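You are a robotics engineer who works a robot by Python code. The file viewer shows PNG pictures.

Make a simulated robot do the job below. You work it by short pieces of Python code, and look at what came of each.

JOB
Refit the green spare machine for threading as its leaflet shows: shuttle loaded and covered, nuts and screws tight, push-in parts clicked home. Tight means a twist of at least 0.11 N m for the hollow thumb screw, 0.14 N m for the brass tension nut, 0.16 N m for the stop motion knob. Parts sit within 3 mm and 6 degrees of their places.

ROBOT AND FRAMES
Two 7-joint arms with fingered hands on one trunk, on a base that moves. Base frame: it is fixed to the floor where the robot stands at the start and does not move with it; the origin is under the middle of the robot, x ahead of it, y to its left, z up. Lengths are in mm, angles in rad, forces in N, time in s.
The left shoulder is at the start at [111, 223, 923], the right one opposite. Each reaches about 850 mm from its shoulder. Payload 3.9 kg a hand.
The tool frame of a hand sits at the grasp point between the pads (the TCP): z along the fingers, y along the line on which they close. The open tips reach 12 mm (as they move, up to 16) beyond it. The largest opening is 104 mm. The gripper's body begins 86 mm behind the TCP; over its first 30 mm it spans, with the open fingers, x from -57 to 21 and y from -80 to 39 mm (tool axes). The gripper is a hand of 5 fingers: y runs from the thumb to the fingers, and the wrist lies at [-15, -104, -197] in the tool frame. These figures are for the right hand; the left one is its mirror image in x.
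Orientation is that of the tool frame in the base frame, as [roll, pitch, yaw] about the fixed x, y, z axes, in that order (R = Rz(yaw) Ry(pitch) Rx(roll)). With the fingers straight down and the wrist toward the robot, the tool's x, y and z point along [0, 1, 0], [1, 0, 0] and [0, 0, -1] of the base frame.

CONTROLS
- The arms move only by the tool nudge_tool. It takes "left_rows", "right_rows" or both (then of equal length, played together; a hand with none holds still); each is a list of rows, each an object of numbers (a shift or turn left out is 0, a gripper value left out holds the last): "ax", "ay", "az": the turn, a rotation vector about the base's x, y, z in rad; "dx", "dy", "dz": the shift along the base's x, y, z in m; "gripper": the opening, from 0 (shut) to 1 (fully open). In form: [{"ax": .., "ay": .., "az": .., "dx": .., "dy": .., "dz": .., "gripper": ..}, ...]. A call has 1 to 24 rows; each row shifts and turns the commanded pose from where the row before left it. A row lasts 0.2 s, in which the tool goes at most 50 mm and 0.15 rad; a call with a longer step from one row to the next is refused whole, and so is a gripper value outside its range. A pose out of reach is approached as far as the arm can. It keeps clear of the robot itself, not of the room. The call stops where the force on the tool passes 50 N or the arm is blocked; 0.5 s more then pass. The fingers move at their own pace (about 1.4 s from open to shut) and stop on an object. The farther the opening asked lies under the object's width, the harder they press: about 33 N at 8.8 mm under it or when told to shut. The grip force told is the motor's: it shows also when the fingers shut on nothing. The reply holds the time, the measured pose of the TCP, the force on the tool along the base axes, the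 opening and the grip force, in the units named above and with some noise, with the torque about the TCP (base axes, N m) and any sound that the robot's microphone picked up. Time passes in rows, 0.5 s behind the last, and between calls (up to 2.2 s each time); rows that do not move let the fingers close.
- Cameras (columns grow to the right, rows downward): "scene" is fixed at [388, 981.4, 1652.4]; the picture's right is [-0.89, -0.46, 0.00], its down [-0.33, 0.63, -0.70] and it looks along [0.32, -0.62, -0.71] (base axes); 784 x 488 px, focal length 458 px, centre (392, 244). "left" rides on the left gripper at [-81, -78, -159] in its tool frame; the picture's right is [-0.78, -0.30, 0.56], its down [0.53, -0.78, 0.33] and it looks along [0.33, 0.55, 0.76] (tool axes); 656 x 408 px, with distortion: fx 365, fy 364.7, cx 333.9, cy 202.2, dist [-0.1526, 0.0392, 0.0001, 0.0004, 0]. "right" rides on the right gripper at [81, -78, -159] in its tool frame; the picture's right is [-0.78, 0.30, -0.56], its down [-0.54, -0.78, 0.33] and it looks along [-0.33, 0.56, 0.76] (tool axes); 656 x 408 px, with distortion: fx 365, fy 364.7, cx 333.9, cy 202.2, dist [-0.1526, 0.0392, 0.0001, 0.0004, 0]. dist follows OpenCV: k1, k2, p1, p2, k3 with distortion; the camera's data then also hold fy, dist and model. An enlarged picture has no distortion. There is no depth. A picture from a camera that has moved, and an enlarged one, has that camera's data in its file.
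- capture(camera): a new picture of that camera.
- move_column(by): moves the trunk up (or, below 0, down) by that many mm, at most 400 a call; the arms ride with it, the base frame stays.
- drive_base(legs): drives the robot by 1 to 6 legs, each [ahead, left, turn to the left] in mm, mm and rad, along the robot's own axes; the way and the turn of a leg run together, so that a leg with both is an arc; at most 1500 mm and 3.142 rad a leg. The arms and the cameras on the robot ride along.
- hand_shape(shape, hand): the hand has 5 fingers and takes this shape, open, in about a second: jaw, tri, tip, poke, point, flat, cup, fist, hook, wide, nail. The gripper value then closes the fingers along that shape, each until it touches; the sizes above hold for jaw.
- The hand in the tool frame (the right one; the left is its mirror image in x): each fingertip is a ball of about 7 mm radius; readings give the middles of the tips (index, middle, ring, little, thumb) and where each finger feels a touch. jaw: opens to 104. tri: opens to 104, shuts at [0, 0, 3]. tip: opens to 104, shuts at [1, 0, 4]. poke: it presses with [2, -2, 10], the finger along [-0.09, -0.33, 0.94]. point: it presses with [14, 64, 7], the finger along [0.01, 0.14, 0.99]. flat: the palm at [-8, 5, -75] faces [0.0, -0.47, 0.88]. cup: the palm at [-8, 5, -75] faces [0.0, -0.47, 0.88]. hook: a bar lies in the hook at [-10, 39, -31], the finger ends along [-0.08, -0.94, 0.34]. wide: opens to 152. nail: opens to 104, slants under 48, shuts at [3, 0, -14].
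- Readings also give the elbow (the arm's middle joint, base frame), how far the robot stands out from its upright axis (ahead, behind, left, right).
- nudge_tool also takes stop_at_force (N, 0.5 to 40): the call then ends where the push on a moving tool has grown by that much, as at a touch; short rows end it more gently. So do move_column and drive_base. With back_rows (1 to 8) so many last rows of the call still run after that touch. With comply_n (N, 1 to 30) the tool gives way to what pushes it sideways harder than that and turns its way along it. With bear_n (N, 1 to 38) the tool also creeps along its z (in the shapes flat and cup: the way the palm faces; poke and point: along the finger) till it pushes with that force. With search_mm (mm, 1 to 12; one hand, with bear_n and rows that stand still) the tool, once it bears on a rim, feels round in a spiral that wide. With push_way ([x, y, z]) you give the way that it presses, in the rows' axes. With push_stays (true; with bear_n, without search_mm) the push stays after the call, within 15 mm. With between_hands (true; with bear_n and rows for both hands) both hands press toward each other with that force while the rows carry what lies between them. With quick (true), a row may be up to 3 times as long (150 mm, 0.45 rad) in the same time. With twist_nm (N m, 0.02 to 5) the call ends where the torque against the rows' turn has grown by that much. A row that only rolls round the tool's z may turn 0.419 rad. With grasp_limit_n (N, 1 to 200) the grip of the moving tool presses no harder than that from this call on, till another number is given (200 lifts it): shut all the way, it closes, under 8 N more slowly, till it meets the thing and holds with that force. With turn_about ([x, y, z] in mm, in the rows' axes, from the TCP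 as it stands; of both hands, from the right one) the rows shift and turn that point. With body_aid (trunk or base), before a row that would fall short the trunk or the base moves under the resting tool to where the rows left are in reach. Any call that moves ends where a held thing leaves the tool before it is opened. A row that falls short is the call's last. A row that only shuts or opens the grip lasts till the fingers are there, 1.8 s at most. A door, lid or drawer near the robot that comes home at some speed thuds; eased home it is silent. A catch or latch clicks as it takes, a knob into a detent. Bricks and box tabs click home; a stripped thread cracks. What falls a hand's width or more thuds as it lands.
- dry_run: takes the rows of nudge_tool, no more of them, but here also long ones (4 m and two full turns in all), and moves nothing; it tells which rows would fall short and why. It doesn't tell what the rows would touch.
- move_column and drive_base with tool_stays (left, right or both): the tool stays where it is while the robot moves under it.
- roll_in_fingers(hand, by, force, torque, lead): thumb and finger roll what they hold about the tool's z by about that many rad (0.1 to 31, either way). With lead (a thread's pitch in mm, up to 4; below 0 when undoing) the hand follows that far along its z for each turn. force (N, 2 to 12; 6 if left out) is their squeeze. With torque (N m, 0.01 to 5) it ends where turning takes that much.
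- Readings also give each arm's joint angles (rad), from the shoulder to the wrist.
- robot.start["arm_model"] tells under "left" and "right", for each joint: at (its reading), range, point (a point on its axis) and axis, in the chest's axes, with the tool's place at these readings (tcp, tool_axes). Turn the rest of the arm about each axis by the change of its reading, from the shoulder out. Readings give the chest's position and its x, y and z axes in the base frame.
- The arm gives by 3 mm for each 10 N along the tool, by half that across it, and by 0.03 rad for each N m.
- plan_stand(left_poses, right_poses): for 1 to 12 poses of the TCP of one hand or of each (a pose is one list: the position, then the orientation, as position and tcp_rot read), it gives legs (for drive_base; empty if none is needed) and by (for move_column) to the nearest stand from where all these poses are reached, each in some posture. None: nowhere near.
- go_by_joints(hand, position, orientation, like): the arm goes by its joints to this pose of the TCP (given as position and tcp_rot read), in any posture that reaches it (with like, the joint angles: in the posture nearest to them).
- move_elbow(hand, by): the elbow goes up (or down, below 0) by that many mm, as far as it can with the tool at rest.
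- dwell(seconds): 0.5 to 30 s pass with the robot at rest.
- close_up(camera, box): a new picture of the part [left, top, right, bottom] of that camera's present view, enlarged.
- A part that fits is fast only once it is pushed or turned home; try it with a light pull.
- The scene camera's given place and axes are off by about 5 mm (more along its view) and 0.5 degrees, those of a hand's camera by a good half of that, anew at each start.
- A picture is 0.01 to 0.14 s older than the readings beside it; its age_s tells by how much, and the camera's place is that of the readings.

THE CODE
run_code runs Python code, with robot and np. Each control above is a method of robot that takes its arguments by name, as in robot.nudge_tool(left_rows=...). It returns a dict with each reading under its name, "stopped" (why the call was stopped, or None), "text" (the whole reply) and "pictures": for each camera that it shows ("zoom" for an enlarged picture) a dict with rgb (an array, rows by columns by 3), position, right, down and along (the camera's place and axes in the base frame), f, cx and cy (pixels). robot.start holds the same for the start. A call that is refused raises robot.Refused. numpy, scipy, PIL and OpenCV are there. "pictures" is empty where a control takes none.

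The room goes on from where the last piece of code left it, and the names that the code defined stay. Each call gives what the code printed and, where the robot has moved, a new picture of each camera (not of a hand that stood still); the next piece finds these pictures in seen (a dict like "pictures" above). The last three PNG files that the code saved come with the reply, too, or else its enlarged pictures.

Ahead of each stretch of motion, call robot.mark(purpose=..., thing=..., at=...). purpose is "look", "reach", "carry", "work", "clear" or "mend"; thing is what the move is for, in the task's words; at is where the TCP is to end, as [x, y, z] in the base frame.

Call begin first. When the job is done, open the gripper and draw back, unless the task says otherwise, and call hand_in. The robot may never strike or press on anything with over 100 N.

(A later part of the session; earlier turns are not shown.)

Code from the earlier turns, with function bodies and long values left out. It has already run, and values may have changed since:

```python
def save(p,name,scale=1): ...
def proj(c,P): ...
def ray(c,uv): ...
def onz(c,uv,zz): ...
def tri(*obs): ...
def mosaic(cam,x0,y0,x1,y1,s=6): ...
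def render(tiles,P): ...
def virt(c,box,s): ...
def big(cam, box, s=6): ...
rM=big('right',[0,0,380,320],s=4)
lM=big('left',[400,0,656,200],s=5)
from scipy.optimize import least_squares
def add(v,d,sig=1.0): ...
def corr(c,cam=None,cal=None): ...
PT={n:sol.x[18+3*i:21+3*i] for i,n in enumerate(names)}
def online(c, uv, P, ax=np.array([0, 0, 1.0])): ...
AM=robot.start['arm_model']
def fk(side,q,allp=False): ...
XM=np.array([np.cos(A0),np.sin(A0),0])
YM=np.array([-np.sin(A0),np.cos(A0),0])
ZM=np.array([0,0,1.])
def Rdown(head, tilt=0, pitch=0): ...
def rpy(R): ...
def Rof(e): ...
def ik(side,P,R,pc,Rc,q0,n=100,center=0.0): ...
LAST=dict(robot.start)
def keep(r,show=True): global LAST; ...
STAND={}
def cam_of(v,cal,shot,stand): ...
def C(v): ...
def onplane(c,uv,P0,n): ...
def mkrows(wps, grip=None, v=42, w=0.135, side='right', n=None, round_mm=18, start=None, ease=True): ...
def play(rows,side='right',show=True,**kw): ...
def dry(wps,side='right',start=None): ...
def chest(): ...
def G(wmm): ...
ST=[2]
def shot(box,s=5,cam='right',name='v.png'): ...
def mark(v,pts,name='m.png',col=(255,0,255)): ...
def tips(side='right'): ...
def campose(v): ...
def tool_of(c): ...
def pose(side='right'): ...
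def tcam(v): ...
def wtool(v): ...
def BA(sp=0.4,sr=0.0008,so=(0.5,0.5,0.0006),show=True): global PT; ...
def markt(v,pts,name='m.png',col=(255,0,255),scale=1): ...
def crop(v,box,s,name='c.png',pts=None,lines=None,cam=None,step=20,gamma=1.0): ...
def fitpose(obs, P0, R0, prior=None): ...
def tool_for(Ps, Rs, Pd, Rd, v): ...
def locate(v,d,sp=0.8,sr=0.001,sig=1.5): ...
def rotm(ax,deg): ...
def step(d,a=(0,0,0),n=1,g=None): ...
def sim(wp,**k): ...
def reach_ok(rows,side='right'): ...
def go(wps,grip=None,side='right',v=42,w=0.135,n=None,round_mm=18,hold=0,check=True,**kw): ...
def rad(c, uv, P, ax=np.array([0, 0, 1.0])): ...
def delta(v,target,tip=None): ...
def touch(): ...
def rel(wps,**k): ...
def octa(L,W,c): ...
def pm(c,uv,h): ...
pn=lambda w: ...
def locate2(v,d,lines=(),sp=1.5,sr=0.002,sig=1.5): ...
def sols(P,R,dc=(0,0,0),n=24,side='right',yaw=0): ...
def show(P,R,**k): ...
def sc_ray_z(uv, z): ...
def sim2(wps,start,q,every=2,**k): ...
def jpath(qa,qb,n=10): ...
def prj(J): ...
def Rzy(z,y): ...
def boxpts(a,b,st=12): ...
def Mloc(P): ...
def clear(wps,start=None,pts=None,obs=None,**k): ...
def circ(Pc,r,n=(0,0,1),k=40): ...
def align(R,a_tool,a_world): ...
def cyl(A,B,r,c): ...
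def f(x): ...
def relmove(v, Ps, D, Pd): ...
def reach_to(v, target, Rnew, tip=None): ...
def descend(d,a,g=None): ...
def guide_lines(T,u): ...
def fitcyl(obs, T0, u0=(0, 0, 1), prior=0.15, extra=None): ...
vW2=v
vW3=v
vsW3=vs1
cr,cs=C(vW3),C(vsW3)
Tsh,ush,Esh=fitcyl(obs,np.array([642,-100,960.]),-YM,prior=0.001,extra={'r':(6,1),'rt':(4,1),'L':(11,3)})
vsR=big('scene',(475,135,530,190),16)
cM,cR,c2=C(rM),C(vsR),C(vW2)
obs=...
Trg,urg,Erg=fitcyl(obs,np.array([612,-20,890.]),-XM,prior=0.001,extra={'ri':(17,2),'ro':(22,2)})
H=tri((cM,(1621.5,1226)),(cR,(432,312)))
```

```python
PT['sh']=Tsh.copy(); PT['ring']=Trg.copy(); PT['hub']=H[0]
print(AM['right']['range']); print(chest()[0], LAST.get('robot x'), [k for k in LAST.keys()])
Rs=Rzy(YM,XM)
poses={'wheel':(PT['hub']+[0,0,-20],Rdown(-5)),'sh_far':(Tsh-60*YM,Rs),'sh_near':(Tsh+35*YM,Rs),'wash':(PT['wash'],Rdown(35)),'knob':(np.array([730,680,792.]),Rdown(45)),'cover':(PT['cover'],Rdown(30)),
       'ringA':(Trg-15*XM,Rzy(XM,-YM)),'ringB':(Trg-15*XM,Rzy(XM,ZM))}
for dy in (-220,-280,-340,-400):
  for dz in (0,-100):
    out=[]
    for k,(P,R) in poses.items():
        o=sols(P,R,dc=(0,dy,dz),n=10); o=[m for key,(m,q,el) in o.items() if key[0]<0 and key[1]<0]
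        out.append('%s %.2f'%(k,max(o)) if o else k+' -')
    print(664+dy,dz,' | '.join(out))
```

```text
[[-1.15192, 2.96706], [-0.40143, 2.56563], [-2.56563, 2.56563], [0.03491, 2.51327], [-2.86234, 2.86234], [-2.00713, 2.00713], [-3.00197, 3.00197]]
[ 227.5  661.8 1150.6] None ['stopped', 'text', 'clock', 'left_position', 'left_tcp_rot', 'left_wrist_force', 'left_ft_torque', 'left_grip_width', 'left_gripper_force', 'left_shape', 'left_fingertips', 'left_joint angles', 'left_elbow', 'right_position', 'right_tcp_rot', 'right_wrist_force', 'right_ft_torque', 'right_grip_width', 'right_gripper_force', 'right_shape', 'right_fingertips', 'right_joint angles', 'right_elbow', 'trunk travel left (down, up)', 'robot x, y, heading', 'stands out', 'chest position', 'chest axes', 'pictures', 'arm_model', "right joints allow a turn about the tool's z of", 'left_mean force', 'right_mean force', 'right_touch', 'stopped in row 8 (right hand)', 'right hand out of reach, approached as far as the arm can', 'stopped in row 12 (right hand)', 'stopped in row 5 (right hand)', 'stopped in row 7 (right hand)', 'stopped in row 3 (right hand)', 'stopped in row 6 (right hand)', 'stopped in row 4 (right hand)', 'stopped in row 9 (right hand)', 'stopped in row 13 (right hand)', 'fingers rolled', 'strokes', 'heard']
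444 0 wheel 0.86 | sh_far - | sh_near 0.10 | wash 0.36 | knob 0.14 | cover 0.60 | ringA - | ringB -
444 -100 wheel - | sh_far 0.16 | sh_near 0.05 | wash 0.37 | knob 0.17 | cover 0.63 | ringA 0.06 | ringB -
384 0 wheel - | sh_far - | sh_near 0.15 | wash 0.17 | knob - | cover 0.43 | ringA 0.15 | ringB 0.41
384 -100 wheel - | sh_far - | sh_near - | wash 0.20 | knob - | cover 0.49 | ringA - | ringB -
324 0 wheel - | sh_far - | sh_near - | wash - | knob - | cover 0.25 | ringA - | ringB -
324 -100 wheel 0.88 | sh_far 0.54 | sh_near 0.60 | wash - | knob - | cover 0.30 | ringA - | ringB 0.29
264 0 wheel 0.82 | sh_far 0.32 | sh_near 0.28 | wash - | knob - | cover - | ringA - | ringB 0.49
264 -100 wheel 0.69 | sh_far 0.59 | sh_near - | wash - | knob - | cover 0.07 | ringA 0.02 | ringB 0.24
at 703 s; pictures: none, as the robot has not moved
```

```python
lo_,hi_=np.array(AM['right']['range']).T
SEEDS=[np.array(x) for x in [[1.0,1.5,-0.6,1.4,1.7,-1.3,-0.3],[1.0,0.7,-1.2,1.7,0.5,-1.2,1.0],[0.8,0.9,-0.6,1.3,0,-1.2,0],[0.8,0.9,-0.6,1.3,-1.2,-1.2,0],[0.6,1.0,-0.8,1.6,1.5,-1.2,-1.5],[0.5,0.5,-0.3,1.8,1.5,1.0,-1.5],[0.5,0.5,-0.3,1.8,-1.5,1.0,1.5]]]
def best(P,R,dc=(0,0,0),yaw=0,all=False):
    pc,Rc=chest(); pc=pc+np.array(dc); Rc=rotm([0,0,1],yaw)@Rc; out=[]
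    for s in SEEDS:
        q,e1,e2,el=ik('right',P,R,pc,Rc,s,n=70,center=0.3)
        if e1<1 and e2<0.01: out.append((np.minimum(q-lo_,hi_-q).min(),q,el))
    out.sort(key=lambda x:-x[0])
    return out if all else (out[0] if out else None)
import time; t=time.time()
for dx,dy,dz in [(0,-220,0),(0,-220,-100),(0,-260,0),(0,-260,-100),(0,-300,-100),(0,-340,-100),(0,-400,-100)]:
    out=[]
    for k,(P,R) in poses.items():
        o=best(P,R,(dx,dy,dz)); out.append('%s %.2f'%(k,o[0]) if o else k+' -')
    print(664+dy,dz,' | '.join(out))
print(time.time()-t)
for k,(P,R) in poses.items():
    print(k); [print('   %.2f'%m,q.round(2),el.round()) for m,q,el in best(P,R,(0,-240,-60),all=True)[:4]]
print(LAST['stands out'],LAST['robot x, y, heading'])
```

```text
444 0 wheel 0.86 | sh_far - | sh_near 0.40 | wash 0.36 | knob 0.14 | cover 0.59 | ringA 0.34 | ringB 0.66
444 -100 wheel 0.88 | sh_far 0.15 | sh_near 0.42 | wash 0.39 | knob 0.17 | cover 0.64 | ringA 0.06 | ringB 0.51
404 0 wheel 1.10 | sh_far 0.30 | sh_near 0.49 | wash 0.23 | knob - | cover 0.48 | ringA 0.30 | ringB 0.63
404 -100 wheel 0.90 | sh_far 0.22 | sh_near 0.55 | wash 0.26 | knob 0.03 | cover 0.54 | ringA - | ringB 0.42
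364 -100 wheel 0.89 | sh_far 0.42 | sh_near 0.58 | wash 0.13 | knob - | cover 0.42 | ringA - | ringB 0.35
324 -100 wheel 0.86 | sh_far 0.54 | sh_near 0.62 | wash - | knob - | cover 0.29 | ringA - | ringB 0.29
264 -100 wheel 0.69 | sh_far 0.59 | sh_near 0.62 | wash - | knob - | cover 0.07 | ringA 0.02 | ringB 0.24
13.0814688205719
wheel
   0.97 [ 0.05  1.15  0.28  1.14  1.37 -1.04 -0.49] [ 284. -104.  960.]
   0.93 [ 0.08  1.12  0.31  1.14  1.31 -1.08 -0.5 ] [ 287. -100.  951.]
   0.90 [ 0.1   1.09  0.34  1.14  1.27 -1.11 -0.51] [290. -97. 944.]
   0.87 [ 0.2   1.51 -0.47  1.14  1.99 -0.66 -0.55] [ 286. -129. 1061.]
sh_far
   0.17 [ 0.85  1.36 -1.14  0.59  0.17  1.66  2.83] [ 333. -119. 1032.]
   0.12 [ 0.59  0.97  0.62  0.59  1.87 -1.88  0.06] [369. -79. 945.]
   0.12 [ 0.6   0.97  0.63  0.59  1.86 -1.89  0.06] [369. -79. 945.]
   0.12 [ 0.6   0.97  0.63  0.59  1.86 -1.89  0.06] [369. -79. 945.]
sh_near
   0.40 [ 0.24  0.76  0.7   1.24  2.02 -1.61  0.32] [320. -39. 867.]
   0.40 [ 0.24  0.76  0.7   1.24  2.02 -1.61  0.32] [320. -39. 867.]
   0.40 [ 0.24  0.76  0.7   1.24  2.02 -1.61  0.32] [320. -38. 867.]
   0.28 [-0.52  1.5   0.17  1.24  0.22  1.24  2.72] [ 270. -130. 1060.]
wash
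   0.32 [ 1.2  -0.08 -1.39  1.37  0.64 -1.22  0.83] [562. 244. 956.]
   0.32 [ 1.2  -0.08 -1.39  1.37  0.64 -1.22  0.83] [562. 244. 956.]
   0.32 [ 1.19 -0.08 -1.39  1.37  0.64 -1.22  0.83] [561. 244. 955.]
   0.32 [ 1.19 -0.08 -1.39  1.37  0.64 -1.22  0.83] [561. 244. 954.]
knob
   0.09 [ 1.25 -0.31 -1.36  0.98  0.78 -1.06  0.53] [551. 315. 980.]
   0.09 [ 1.25 -0.31 -1.36  0.98  0.78 -1.06  0.53] [551. 315. 980.]
   0.09 [ 1.25 -0.31 -1.36  0.98  0.78 -1.06  0.53] [551. 315. 979.]
   0.09 [ 1.25 -0.31 -1.36  0.98  0.78 -1.06  0.52] [551. 316. 979.]
cover
   0.57 [ 1.21  0.17 -1.24  1.29  0.78 -1.12  0.55] [566. 159. 962.]
   0.57 [ 1.21  0.17 -1.24  1.29  0.78 -1.12  0.55] [566. 159. 962.]
   0.57 [ 1.2   0.17 -1.23  1.29  0.77 -1.12  0.55] [565. 159. 961.]
   0.57 [ 1.2   0.17 -1.23  1.29  0.77 -1.13  0.54] [565. 160. 960.]
ringA
   0.14 [ 0.18  1.4  -1.06  2.37 -0.74 -1.83 -2.68] [ 283. -123. 1016.]
   0.14 [ 0.13  1.39 -1.    2.37 -0.74 -1.82 -2.69] [ 281. -122. 1014.]
   0.14 [-0.38  1.24 -0.41  2.37  2.31  1.67  0.3 ] [ 233. -110.  977.]
   0.14 [-0.52  0.4   0.17  2.37  2.17  0.93 -0.27] [117.  69. 825.]
ringB
   0.58 [-0.43  0.19  0.55  1.93 -0.02  0.7   0.53] [130. 125. 798.]
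   0.58 [-0.55  0.4   0.4   1.93  0.42  0.75  0.16] [111.  63. 831.]
   0.56 [-0.41  0.16  0.58  1.93 -0.1   0.71  0.6 ] [135. 136. 793.]
   0.29 [-0.17  1.44 -0.86  1.93 -1.66 -1.72  2.63] [ 264. -125. 1027.]
[457.0, 387.0, 612.0, 716.0] [242.5, 664.2, -0.003]
at 703 s; pictures: none, as the robot has not moved
```

```python
def Rsh(phi): 
    p=np.radians(phi); return Rzy(YM,np.cos(p)*XM-np.sin(p)*ZM)
for dx,dy,dz in [(-30,-320,0),(-30,-360,0),(-30,-360,-80),(-30,-420,0)]:
    print(dx,dy,dz)
    for phi in (-20,0,25,50):
        s=''
        for h in (-25,32):
            o=[x for x in best(Tsh+h*YM,Rsh(phi),(dx,dy,dz),all=True) if x[1][5]<0]
            s+=('  %.2f %s %s'%(o[0][0],o[0][1].round(2),o[0][2].round())) if o else '  -'
        print('  ',phi,s)
pc,Rc=chest(); p,T_,pts,axs=fk('left',np.array(LAST['left_joint angles']),True); LP=(pc+(Rc@np.array(list(pts)+[p]).T).T); print(LP.round())
cam=robot.capture(camera='scene')['pictures']['scene']
for dy in (-320,-360,-420):
    Q=LP+[-30,dy,0]; 
    for tg in (Tsh,PT['hub'],Trg):
        d=(tg-cam['position']); d/=np.linalg.norm(d); seg=np.concatenate([np.linspace(Q[i],Q[i+1],20) for i in range(len(Q)-1)])
        print(dy,tg.round(),'nearest link',np.linalg.norm(np.cross(seg-cam['position'],d),axis=1).min().round())
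```

```text
-30 -320 0
   -20   0.31 [ 0.38  0.61  0.69  1.    2.01 -1.69 -0.18] [332. -81. 905.]  0.45 [ 0.28  0.5   0.65  1.25  2.02 -1.55 -0.11] [312. -51. 877.]
   0   0.42 [ 0.27  0.68  0.63  1.14  1.96 -1.59  0.17] [303. -98. 910.]  0.55 [ 0.18  0.59  0.6   1.38  1.95 -1.46  0.25] [285. -74. 886.]
   25   0.46 [ 0.19  0.83  0.5   1.23  1.93 -1.54  0.59] [ 281. -131.  939.]  0.74 [ 0.01  0.92  0.35  1.45  2.12 -1.25  0.62] [ 244. -148.  955.]
   50   0.43 [ 0.22  1.02  0.28  1.2   1.97 -1.58  0.96] [ 281. -165.  987.]  0.55 [ 0.13  0.98  0.29  1.43  1.95 -1.45  1.09] [ 267. -157.  971.]
-30 -360 0
   -20   0.41 [ 0.29  0.53  0.67  1.2   2.03 -1.59 -0.12] [314. -99. 883.]  0.55 [ 0.21  0.44  0.61  1.41  2.02 -1.46 -0.08] [297. -71. 862.]
   0   0.51 [ 0.19  0.61  0.62  1.33  1.96 -1.5   0.23] [ 286. -121.  891.]  0.64 [ 0.13  0.53  0.56  1.52  1.93 -1.37  0.3 ] [272. -98. 873.]
   25   0.59 [ 0.09  0.81  0.48  1.4   1.96 -1.42  0.66] [ 260. -166.  929.]  0.68 [ 0.06  0.72  0.46  1.6   1.88 -1.33  0.77] [ 254. -146.  908.]
   50   0.52 [ 0.13  0.99  0.31  1.38  1.97 -1.49  1.05] [ 266. -200.  975.]  0.64 [ 0.08  0.96  0.28  1.58  1.93 -1.36  1.17] [ 258. -193.  964.]
-30 -360 -80
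   -20   0.49 [ 0.32  0.59  0.68  1.38  2.05 -1.52  0.09] [ 318. -114.  815.]  0.67 [ 0.22  0.55  0.58  1.57  2.08 -1.33  0.11] [ 295. -102.  800.]
   0   0.55 [ 0.23  0.69  0.64  1.47  1.98 -1.46  0.45] [ 293. -141.  829.]  0.67 [ 0.18  0.62  0.58  1.66  1.93 -1.34  0.52] [ 283. -122.  811.]
   25   0.55 [ 0.16  0.88  0.54  1.5   1.96 -1.46  0.86] [ 273. -182.  870.]  0.67 [ 0.12  0.83  0.49  1.69  1.91 -1.34  0.97] [ 267. -170.  855.]
   50   0.49 [ 0.19  1.1   0.34  1.45  2.04 -1.52  1.21] [ 272. -218.  929.]  0.61 [ 0.16  1.07  0.31  1.64  2.   -1.4   1.34] [ 269. -212.  918.]
-30 -420 0
   -20   0.55 [ 0.19  0.43  0.62  1.44  2.02 -1.45 -0.08] [ 291. -130.  860.]  0.69 [ 0.14  0.36  0.53  1.59  1.99 -1.32 -0.05] [ 277. -106.  847.]
   0   0.65 [ 0.1   0.53  0.57  1.55  1.94 -1.36  0.31] [ 265. -157.  872.]  0.78 [ 0.06  0.47  0.48  1.71  1.88 -1.23  0.36] [ 254. -139.  860.]
   25   0.79 [-0.06  0.88  0.36  1.62  2.07 -1.15  0.7 ] [ 229. -239.  944.]  0.73 [ 0.02  0.67  0.39  1.78  1.79 -1.21  0.88] [ 244. -191.  895.]
   50   0.72 [ 0.01  1.02  0.26  1.61  2.01 -1.28  1.15] [ 247. -265.  981.]  0.75 [ 0.06  0.92  0.22  1.76  1.85 -1.25  1.31] [ 255. -245.  952.]
[[ 266.  814. 1149.]
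 [ 266.  883. 1149.]
 [ 260.  979. 1172.]
 [ 260. 1199. 1238.]
 [ 338. 1169. 1290.]
 [ 492. 1069. 1382.]
 [ 526. 1069. 1338.]
 [ 598. 1054. 1185.]]
-320 [ 642. -100.  958.] nearest link 102.0
-320 [ 645. -261.  790.] nearest link 91.0
-320 [614. -13. 888.] nearest link 74.0
-360 [ 642. -100.  958.] nearest link 81.0
-360 [ 645. -261.  790.] nearest link 68.0
-360 [614. -13. 888.] nearest link 49.0
-420 [ 642. -100.  958.] nearest link 49.0
-420 [ 645. -261.  790.] nearest link 33.0
-420 [614. -13. 888.] nearest link 12.0
at 703 s; pictures: none, as the robot has not moved
```

```python
P,R=pose()
robot.mark(purpose='clear',thing='spool',at=(P+[0,0,50]).round().tolist())
play([{'gripper':G(52)},{}]+step([0,0,14])+step([0,0,24])+step([0,0,12]))
robot.mark(purpose='reach',thing='handwheel',at=[645,-261,775])
r=keep(robot.drive_base(legs=[[-25,-335,0]])); ST[0]+=1
print(LAST['robot x, y, heading'],LAST['chest position'],ST,list(STAND.keys()))
r=keep(robot.hand_shape(shape='wide',hand='right')); print(LAST['right_fingertips'])
v=shot((0,0,656,408),2); mark(v,{k:PT[k] for k in ['hub','sh','ring','sfr','bfr','gfr','ptop','gtop']})
```

```text
t 705.6 P [653.0, 22.3, 1083.1] rot [3.109, -0.012, 1.659] F [0.2, 0.0, -0.3] T [-0.01, -0.01, -0.02] w 51.5 g 0.1 | stop: None | ["right joints allow a turn about the tool's z of: [1.745, -0.873]"]
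t 708.4 P [625.1, -314.6, 1083.0] rot [3.11, -0.015, 1.658] F [0.2, 0.3, 0.0] T [0.01, 0.0, 0.0] w 51.5 g 0.1 | stop: None | []
[217.7, 331.3, -0.004] [201.9, 325.4, 1151.2] [3] [0, 1, 2]
t 709.3 P [625.4, -313.4, 1082.8] rot [3.109, -0.013, 1.658] F [0.3, 0.2, 0.0] T [-0.01, 0.01, 0.0] w 147.6 g 0.0 | stop: None | []
[[5.9, 81.9, -13.9], [-10.5, 77.1, -9.6], [-27.8, 77.0, -12.4], [-47.6, 67.7, -27.6], [-0.2, -82.1, -12.9]]
hub [428.  643.9]; sh [ 88.8 293.6];
at 709 s; pictures: scene, right, left, v.png, m.png
```

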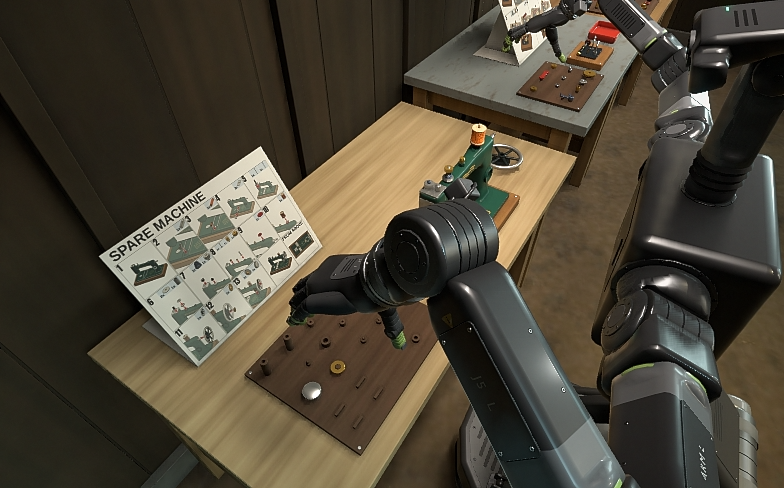

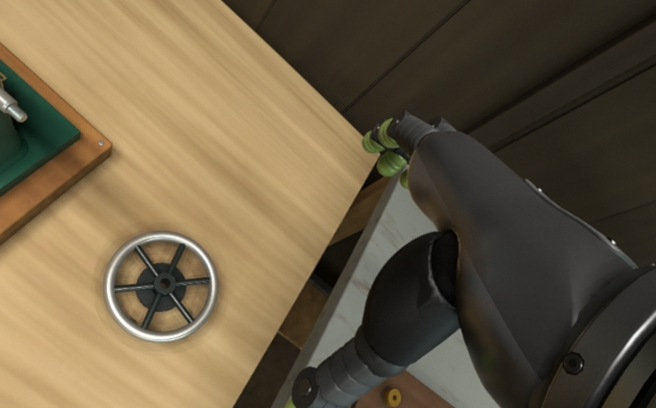

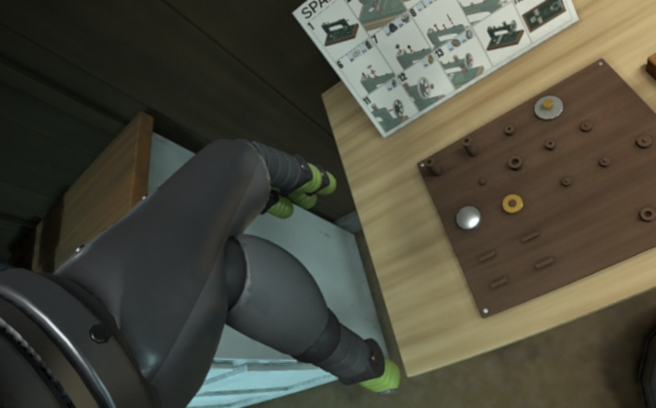

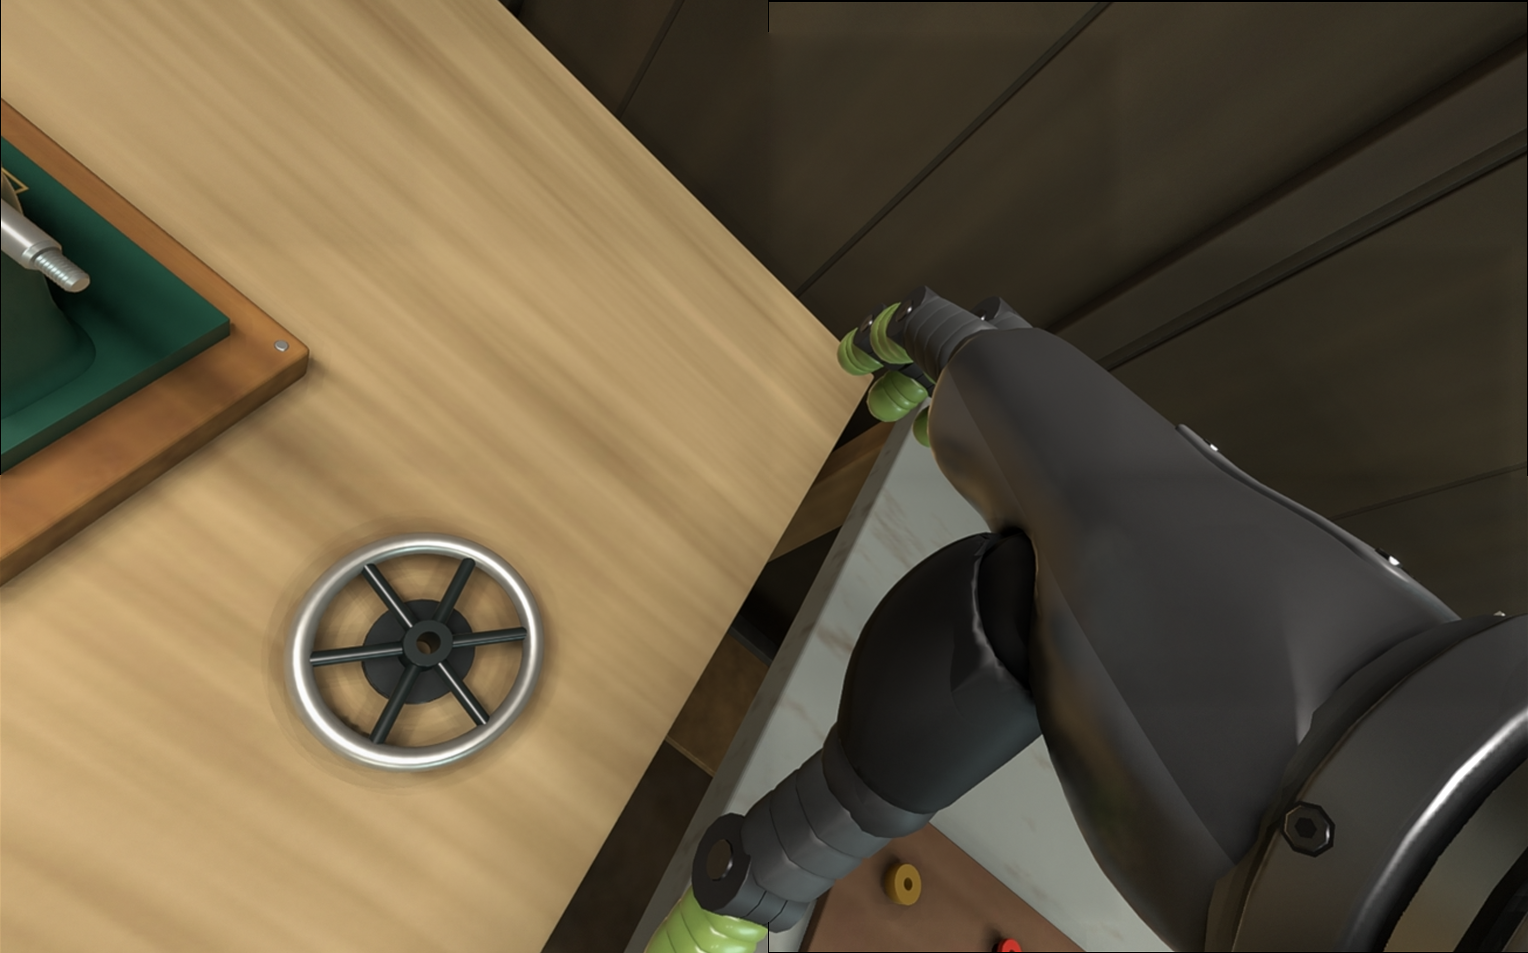

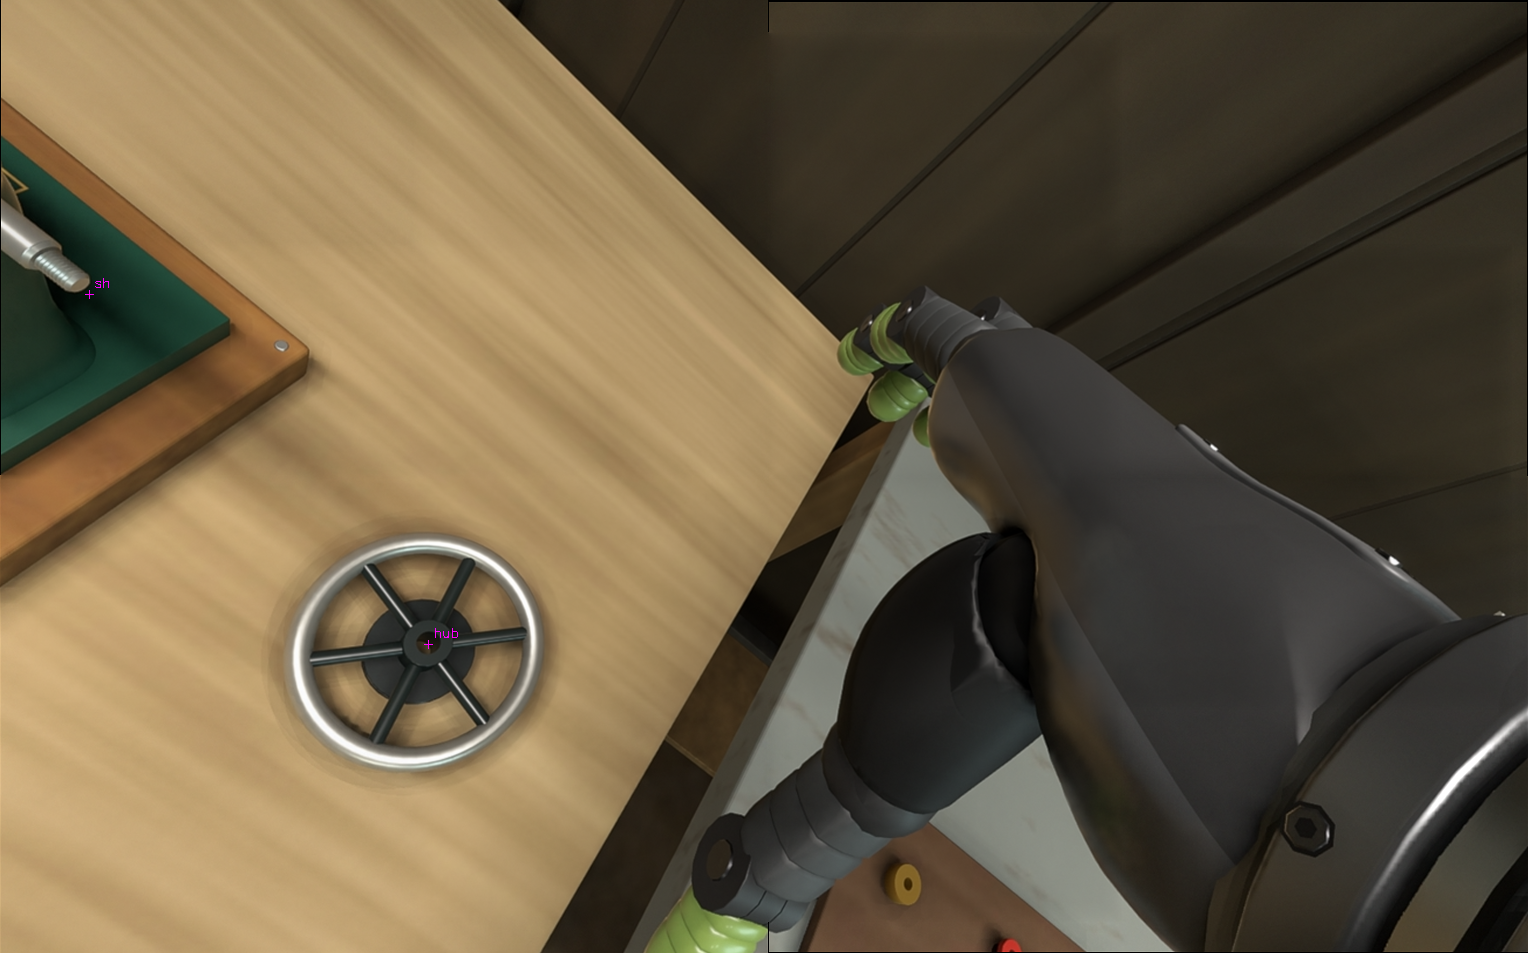

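```python
print(STAND)
vs2=big('scene',(495,0,600,75),12); save(vs2,'vs.png')
v=shot((0,50,260,370),4)
```

```text
{0: array([-0.1078412 ,  0.16707348,  0.00000577]), 1: array([0.02668993, 0.00520145, 0.00015756]), 2: array([ 0.14429952, -0.12985499, -0.00023325])}
at 709 s; pictures: vs.png, v.png
```

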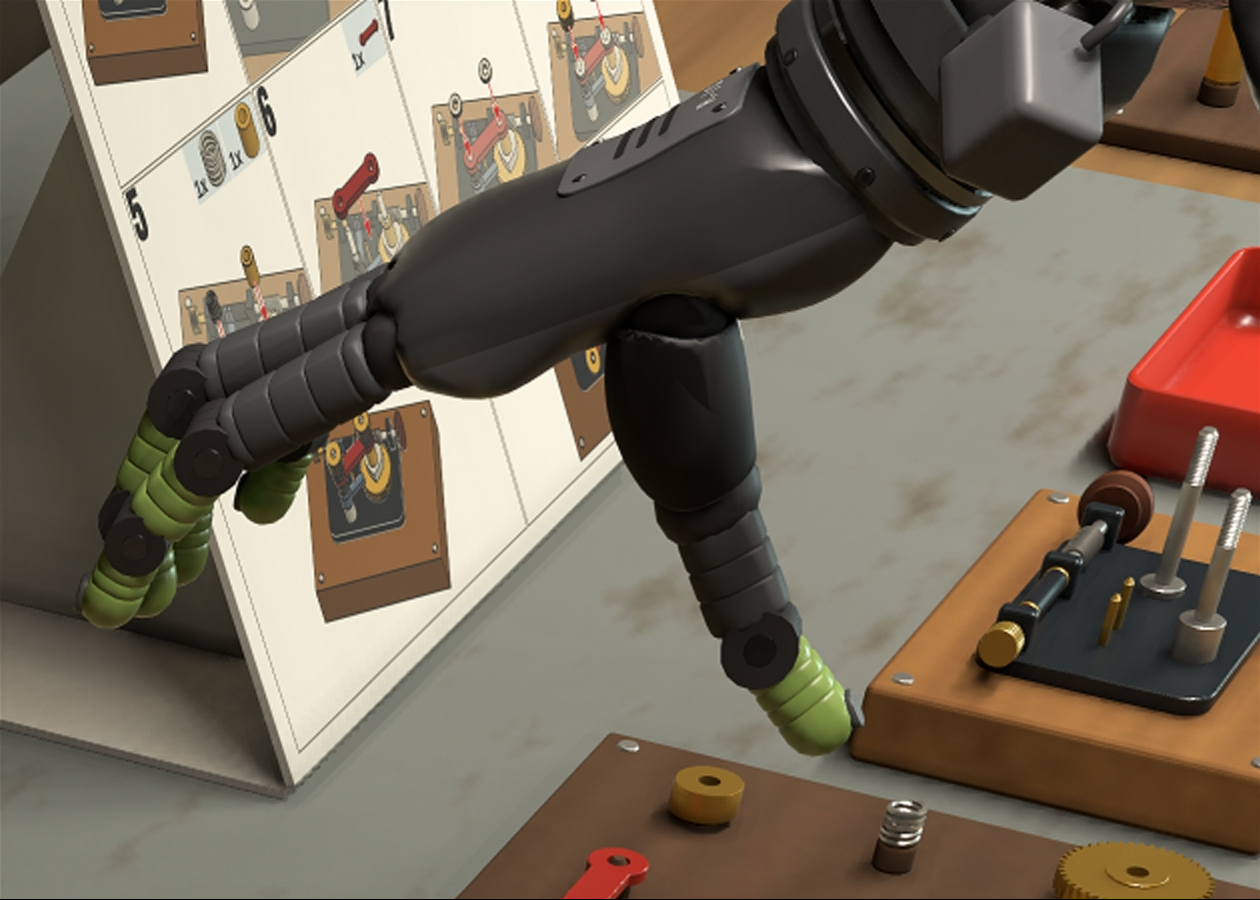

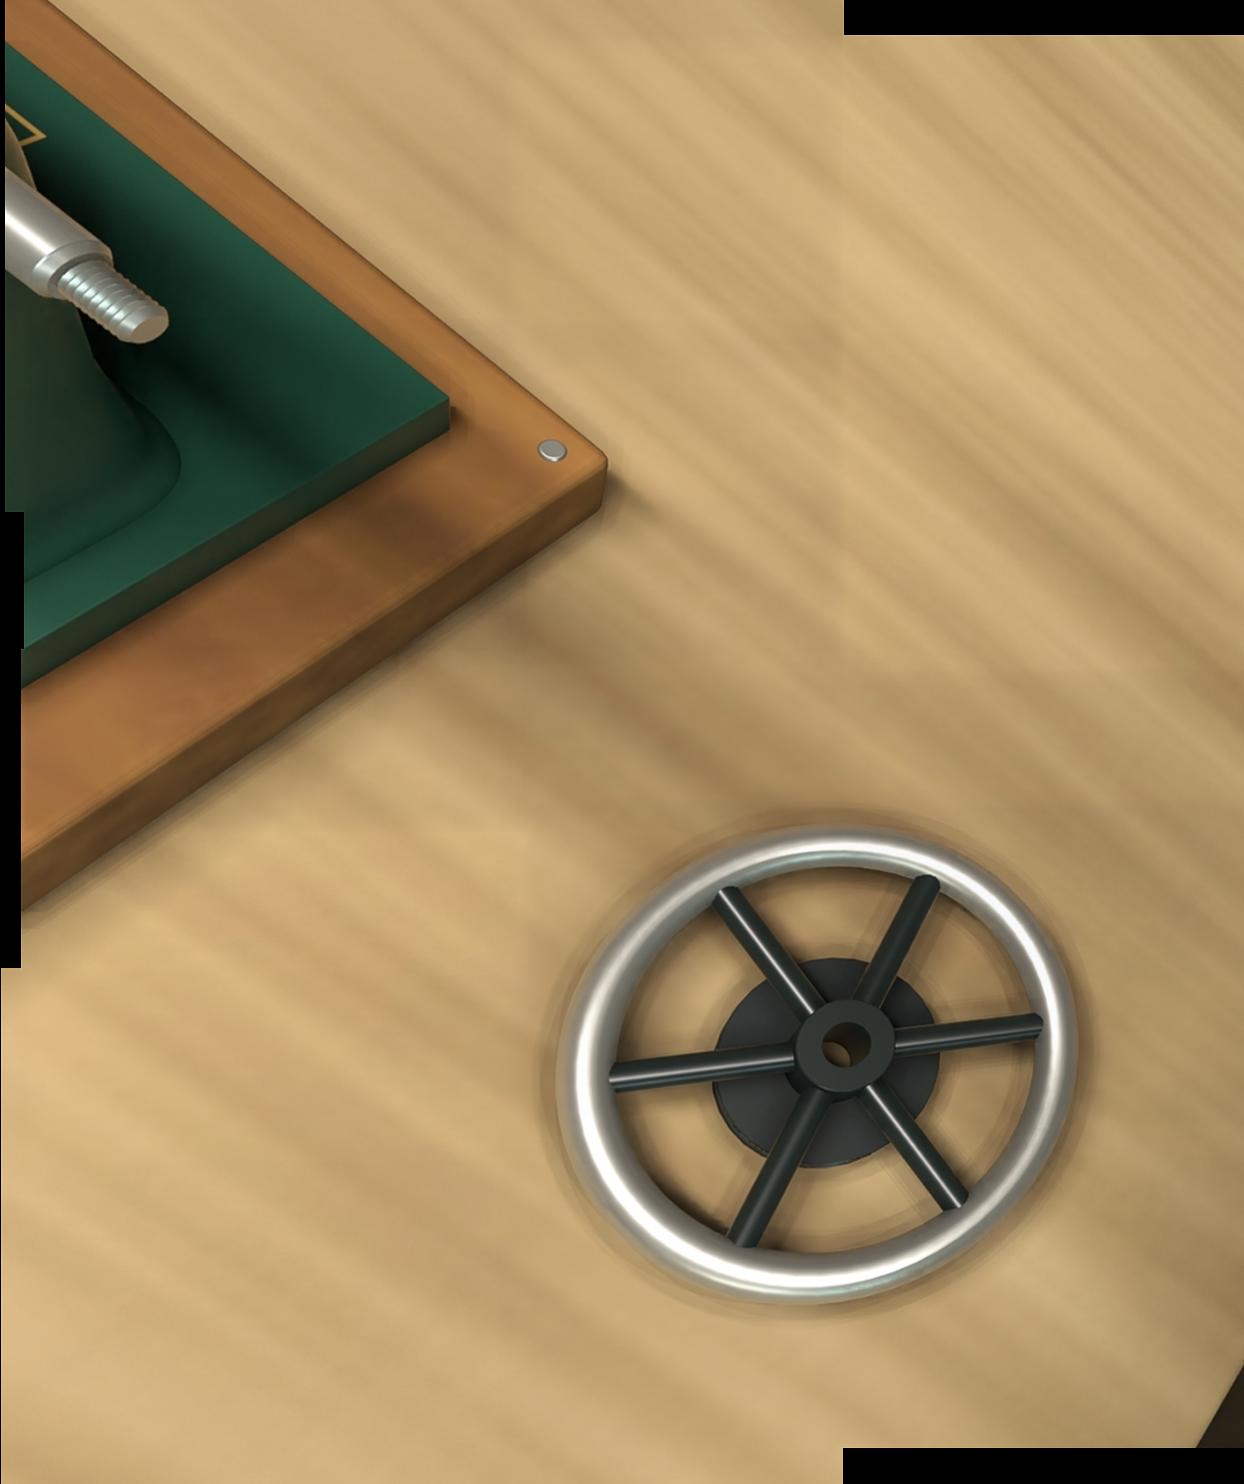

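```python
PT['sbr']=PT['sbl']+PT['sfr']-PT['sfl']; PT['bbr']=PT['bbl']+PT['bfr']-PT['bfl']
print(proj(C(v),PT['sbr']).round(1),proj(C(v),PT['bbr']).round(1),proj(C(v),PT['gbr']).round(1),proj(C(v),PT['hub']).round(1))
print('sbr',tri((C(v),(552,449)),(cM,(1416,879))),PT['sbr'])
locate2(v,{'sbr':(552,449),'bbr':(449,399),'gbr':(42,136),'hub':(846,1045)},sp=2,sr=0.003); vH=v
crop(v,(0,150,200,370),5,'c1.png')
```

```text
[552.  451.7] [445.4 399.5] [ 42.9 141.9] [ 845.3 1047.5]
sbr (array([740.8, -95.4, 795.1]), array([0.7, 0.7])) [741.15898195 -95.40449969 794.47784976]
shot [-1.1011 -0.0514  0.1984 -0.0009  0.0012 -0.0013] res px [ 0.9 -0.1 -2.6 -2.5  1.1  1.7  0.4  0.8]
at 709 s; pictures: c1.png
```

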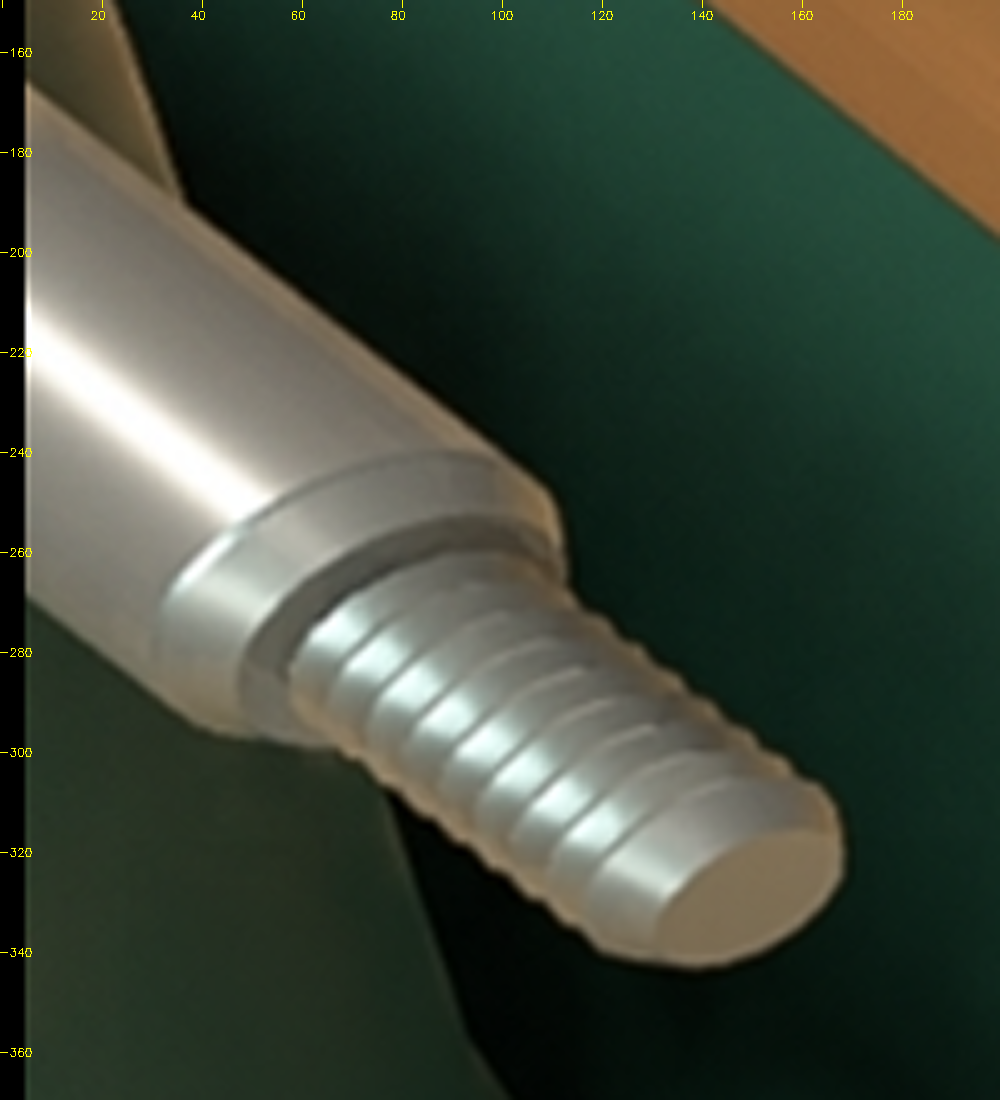

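```python
cH=C(vH); cr,cs=C(vW3),C(vsW3)
obs=[(cr,'s',0,'r',[(958,1064),(1040,1130),(928,1116),(1010,1182)]),(cs,'s',0,'r',[(500,736),(518,715),(566,781),(582,762)]),(cH,'s',0,'r',[(5,166),(95,237),(5,269),(36,293)]),(cM,'s',0,'r',[(1467,832),(1530,884),(1446,860),(1510,912)]),
     (cr,'c','L','r',[(1046,1161),(1033,1178),(1051,1145)]),(cs,'c','L','r',[(540,705.5),(565,716),(582,738)]),(cH,'c','L','r',[(85,240),(50,253),(31,277)]),
     (cH,'p',0,0,[(149.3,329.3)]),(cM,'c',0.0,2.8,[(1555,922)]),(cH,'c','L2',4.9,[(90,252.5),(48,283)]),(cM,'c','Lc',6,[(1458,844)]),
     (cr,'c',1.2,'rt',[(1084.5,1187),(1078,1200)]),(cs,'c',1.2,'rt',[(578,680),(595,687),(605,705)])]
Tsh,ush,Esh=fitcyl(obs,np.array([642,-96,960.]),-YM,prior=0.001,extra={'r':(6,1),'rt':(4,0.2),'L':(13,3),'L2':(11,3),'Lc':(45,5)})
PT['sh']=Tsh.copy(); print(Mloc(Tsh).round(1))
H=tri((cM,(1621.5,1226)),(cR,(432,312)),(cH,(846,1045))); print('hub',H); PT['hub']=H[0]
# rim torus: tangent rays
def tor_res(x):
    r=[]; th=np.linspace(0,2*np.pi,1441); cl=np.array([H[0][0],H[0][1],x[0]])+x[1]*np.stack([np.cos(th),np.sin(th),0*th],1)
    for c,uv in [(cM,(1490,1225)),(cM,(1518,1225)),(cM,(1595,1093)),(cM,(1595,1119)),(cR,(769,380)),(cR,(480,562)),(cR,(480,492)),(cR,(420,141)),(cR,(420,198)),(cH,(556,1085)),(cH,(1078,1040)),(cH,(840,826)),(cH,(820,1304)),(cH,(835,867)),(cH,(820,1253))]:
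        r.append(np.linalg.norm(np.cross(cl-c['position'],ray(c,uv)/np.linalg.norm(ray(c,uv))),axis=1).min()-x[2])
    return np.array(r)
s=least_squares(tor_res,[783,61,6.3]); print('rim z,R,r',s.x.round(2),s.fun.round(1))
print('spokes',[round(float(np.degrees(np.arctan2(*(onz(cH,uv,783)-H[0])[1::-1]))),1) for uv in [(728,897),(927,888),(1035,1024),(955,1200),(742,1236),(620,1077)]])
```

```text
T [640.75 -98.04 960.76] u [-0.096 -0.995  0.   ] {'r': 5.94, 'rt': 3.69, 'L': 13.71, 'L2': 12.18, 'Lc': 44.79} res [ 0.12 -0.05 -0.24  0.13 -0.27 -0.17  0.15  0.06  0.08  0.04  0.04  0.06 -0.25 -0.19  0.2   0.13  0.81  0.56  0.88 -0.56 -0.99 -0.6   0.26  0.28  0.07  0.28
  0.27 -0.6   0.16 -0.12  0.    1.11  1.05 -0.55 -0.76 -0.35]
[  67.4 -279.5  151.8]
hub (array([ 644.6, -260.9,  789.9]), array([0.1, 0. , 0.1]))
rim z,R,r [782.38  60.75   6.31] [ 0.4 -0.3 -0.4  0.5  0.1  0.3  0.5 -0.3 -0.9  0.1  0.3 -0.5  0.2  0.   0. ]
spokes [68.8, 8.9, -50.0, -110.5, -171.2, 129.3]
at 709 s; pictures: none, as the robot has not moved
```

```python
Rw_=Rdown(-14.3,0,1.0); WC=np.array([-2.5,-26,3.0]); Cw=np.array([PT['hub'][0],PT['hub'][1],782.4])
Pg=Cw-Rw_@WC-[0,0,1.0]; print(Pg.round(1))
wps=[(Pg+[-3,-6,110],Rw_),(Pg+[0,0,32],Rw_)]
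sim2(wps,pose(),np.array(LAST['right_joint angles']))
go(wps,grip=[(0.2,100/152)]); print(LAST['right_fingertips'])
v=shot((60,60,480,408),3); mark(v,{k:PT[k] for k in ['hub','sbr','bbr','sfr']})
vs2=big('scene',(485,125,540,180),16); save(vs2,'vs.png')
```

```text
[ 670.4 -264.9  784.9]
[ 628. -310. 1070.] [ 0.98  1.57 -0.53  1.28  1.7  -1.31 -0.36] 0.0 [ 256. -226. 1156.]
[ 642. -295. 1006.] [ 0.83  1.64 -0.68  1.42  1.72 -1.02 -0.18] 0.0 [ 242. -226. 1167.]
[ 658. -280.  934.] [ 0.74  1.6  -0.78  1.5   1.53 -0.82  0.11] 0.0 [ 251. -227. 1155.]
[ 669. -268.  862.] [ 0.67  1.52 -0.85  1.49  1.34 -0.69  0.33] 0.0 [ 268. -225. 1129.]
[ 670. -265.  817.] [ 0.62  1.46 -0.89  1.45  1.28 -0.6   0.36] 0.0 [ 277. -222. 1110.]
t 711.6 P [671.9, -266.8, 814.8] rot [3.129, 0.003, 1.325] F [-0.3, 0.3, 0.2] T [-0.02, -0.01, 0.0] w 101.6 g 0.0 | stop: None | ["right joints allow a turn about the tool's z of: [2.618, 0.0]"]
  err [ 0.8 -0.8 -1.9] [-0.002  0.006  0.002] q [0.609, 1.45, -0.869, 1.436, 1.288, -0.609, 0.335] elb [276.8, -217.0, 1109.5]
[[6.3, 54.9, 4.6], [-11.1, 56.4, 2.7], [-27.8, 57.7, -0.3], [-43.4, 56.0, -19.5], [0.4, -58.6, 1.7]]
hub [814.4 834.4];
at 712 s; pictures: scene, right, v.png, m.png, vs.png
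```

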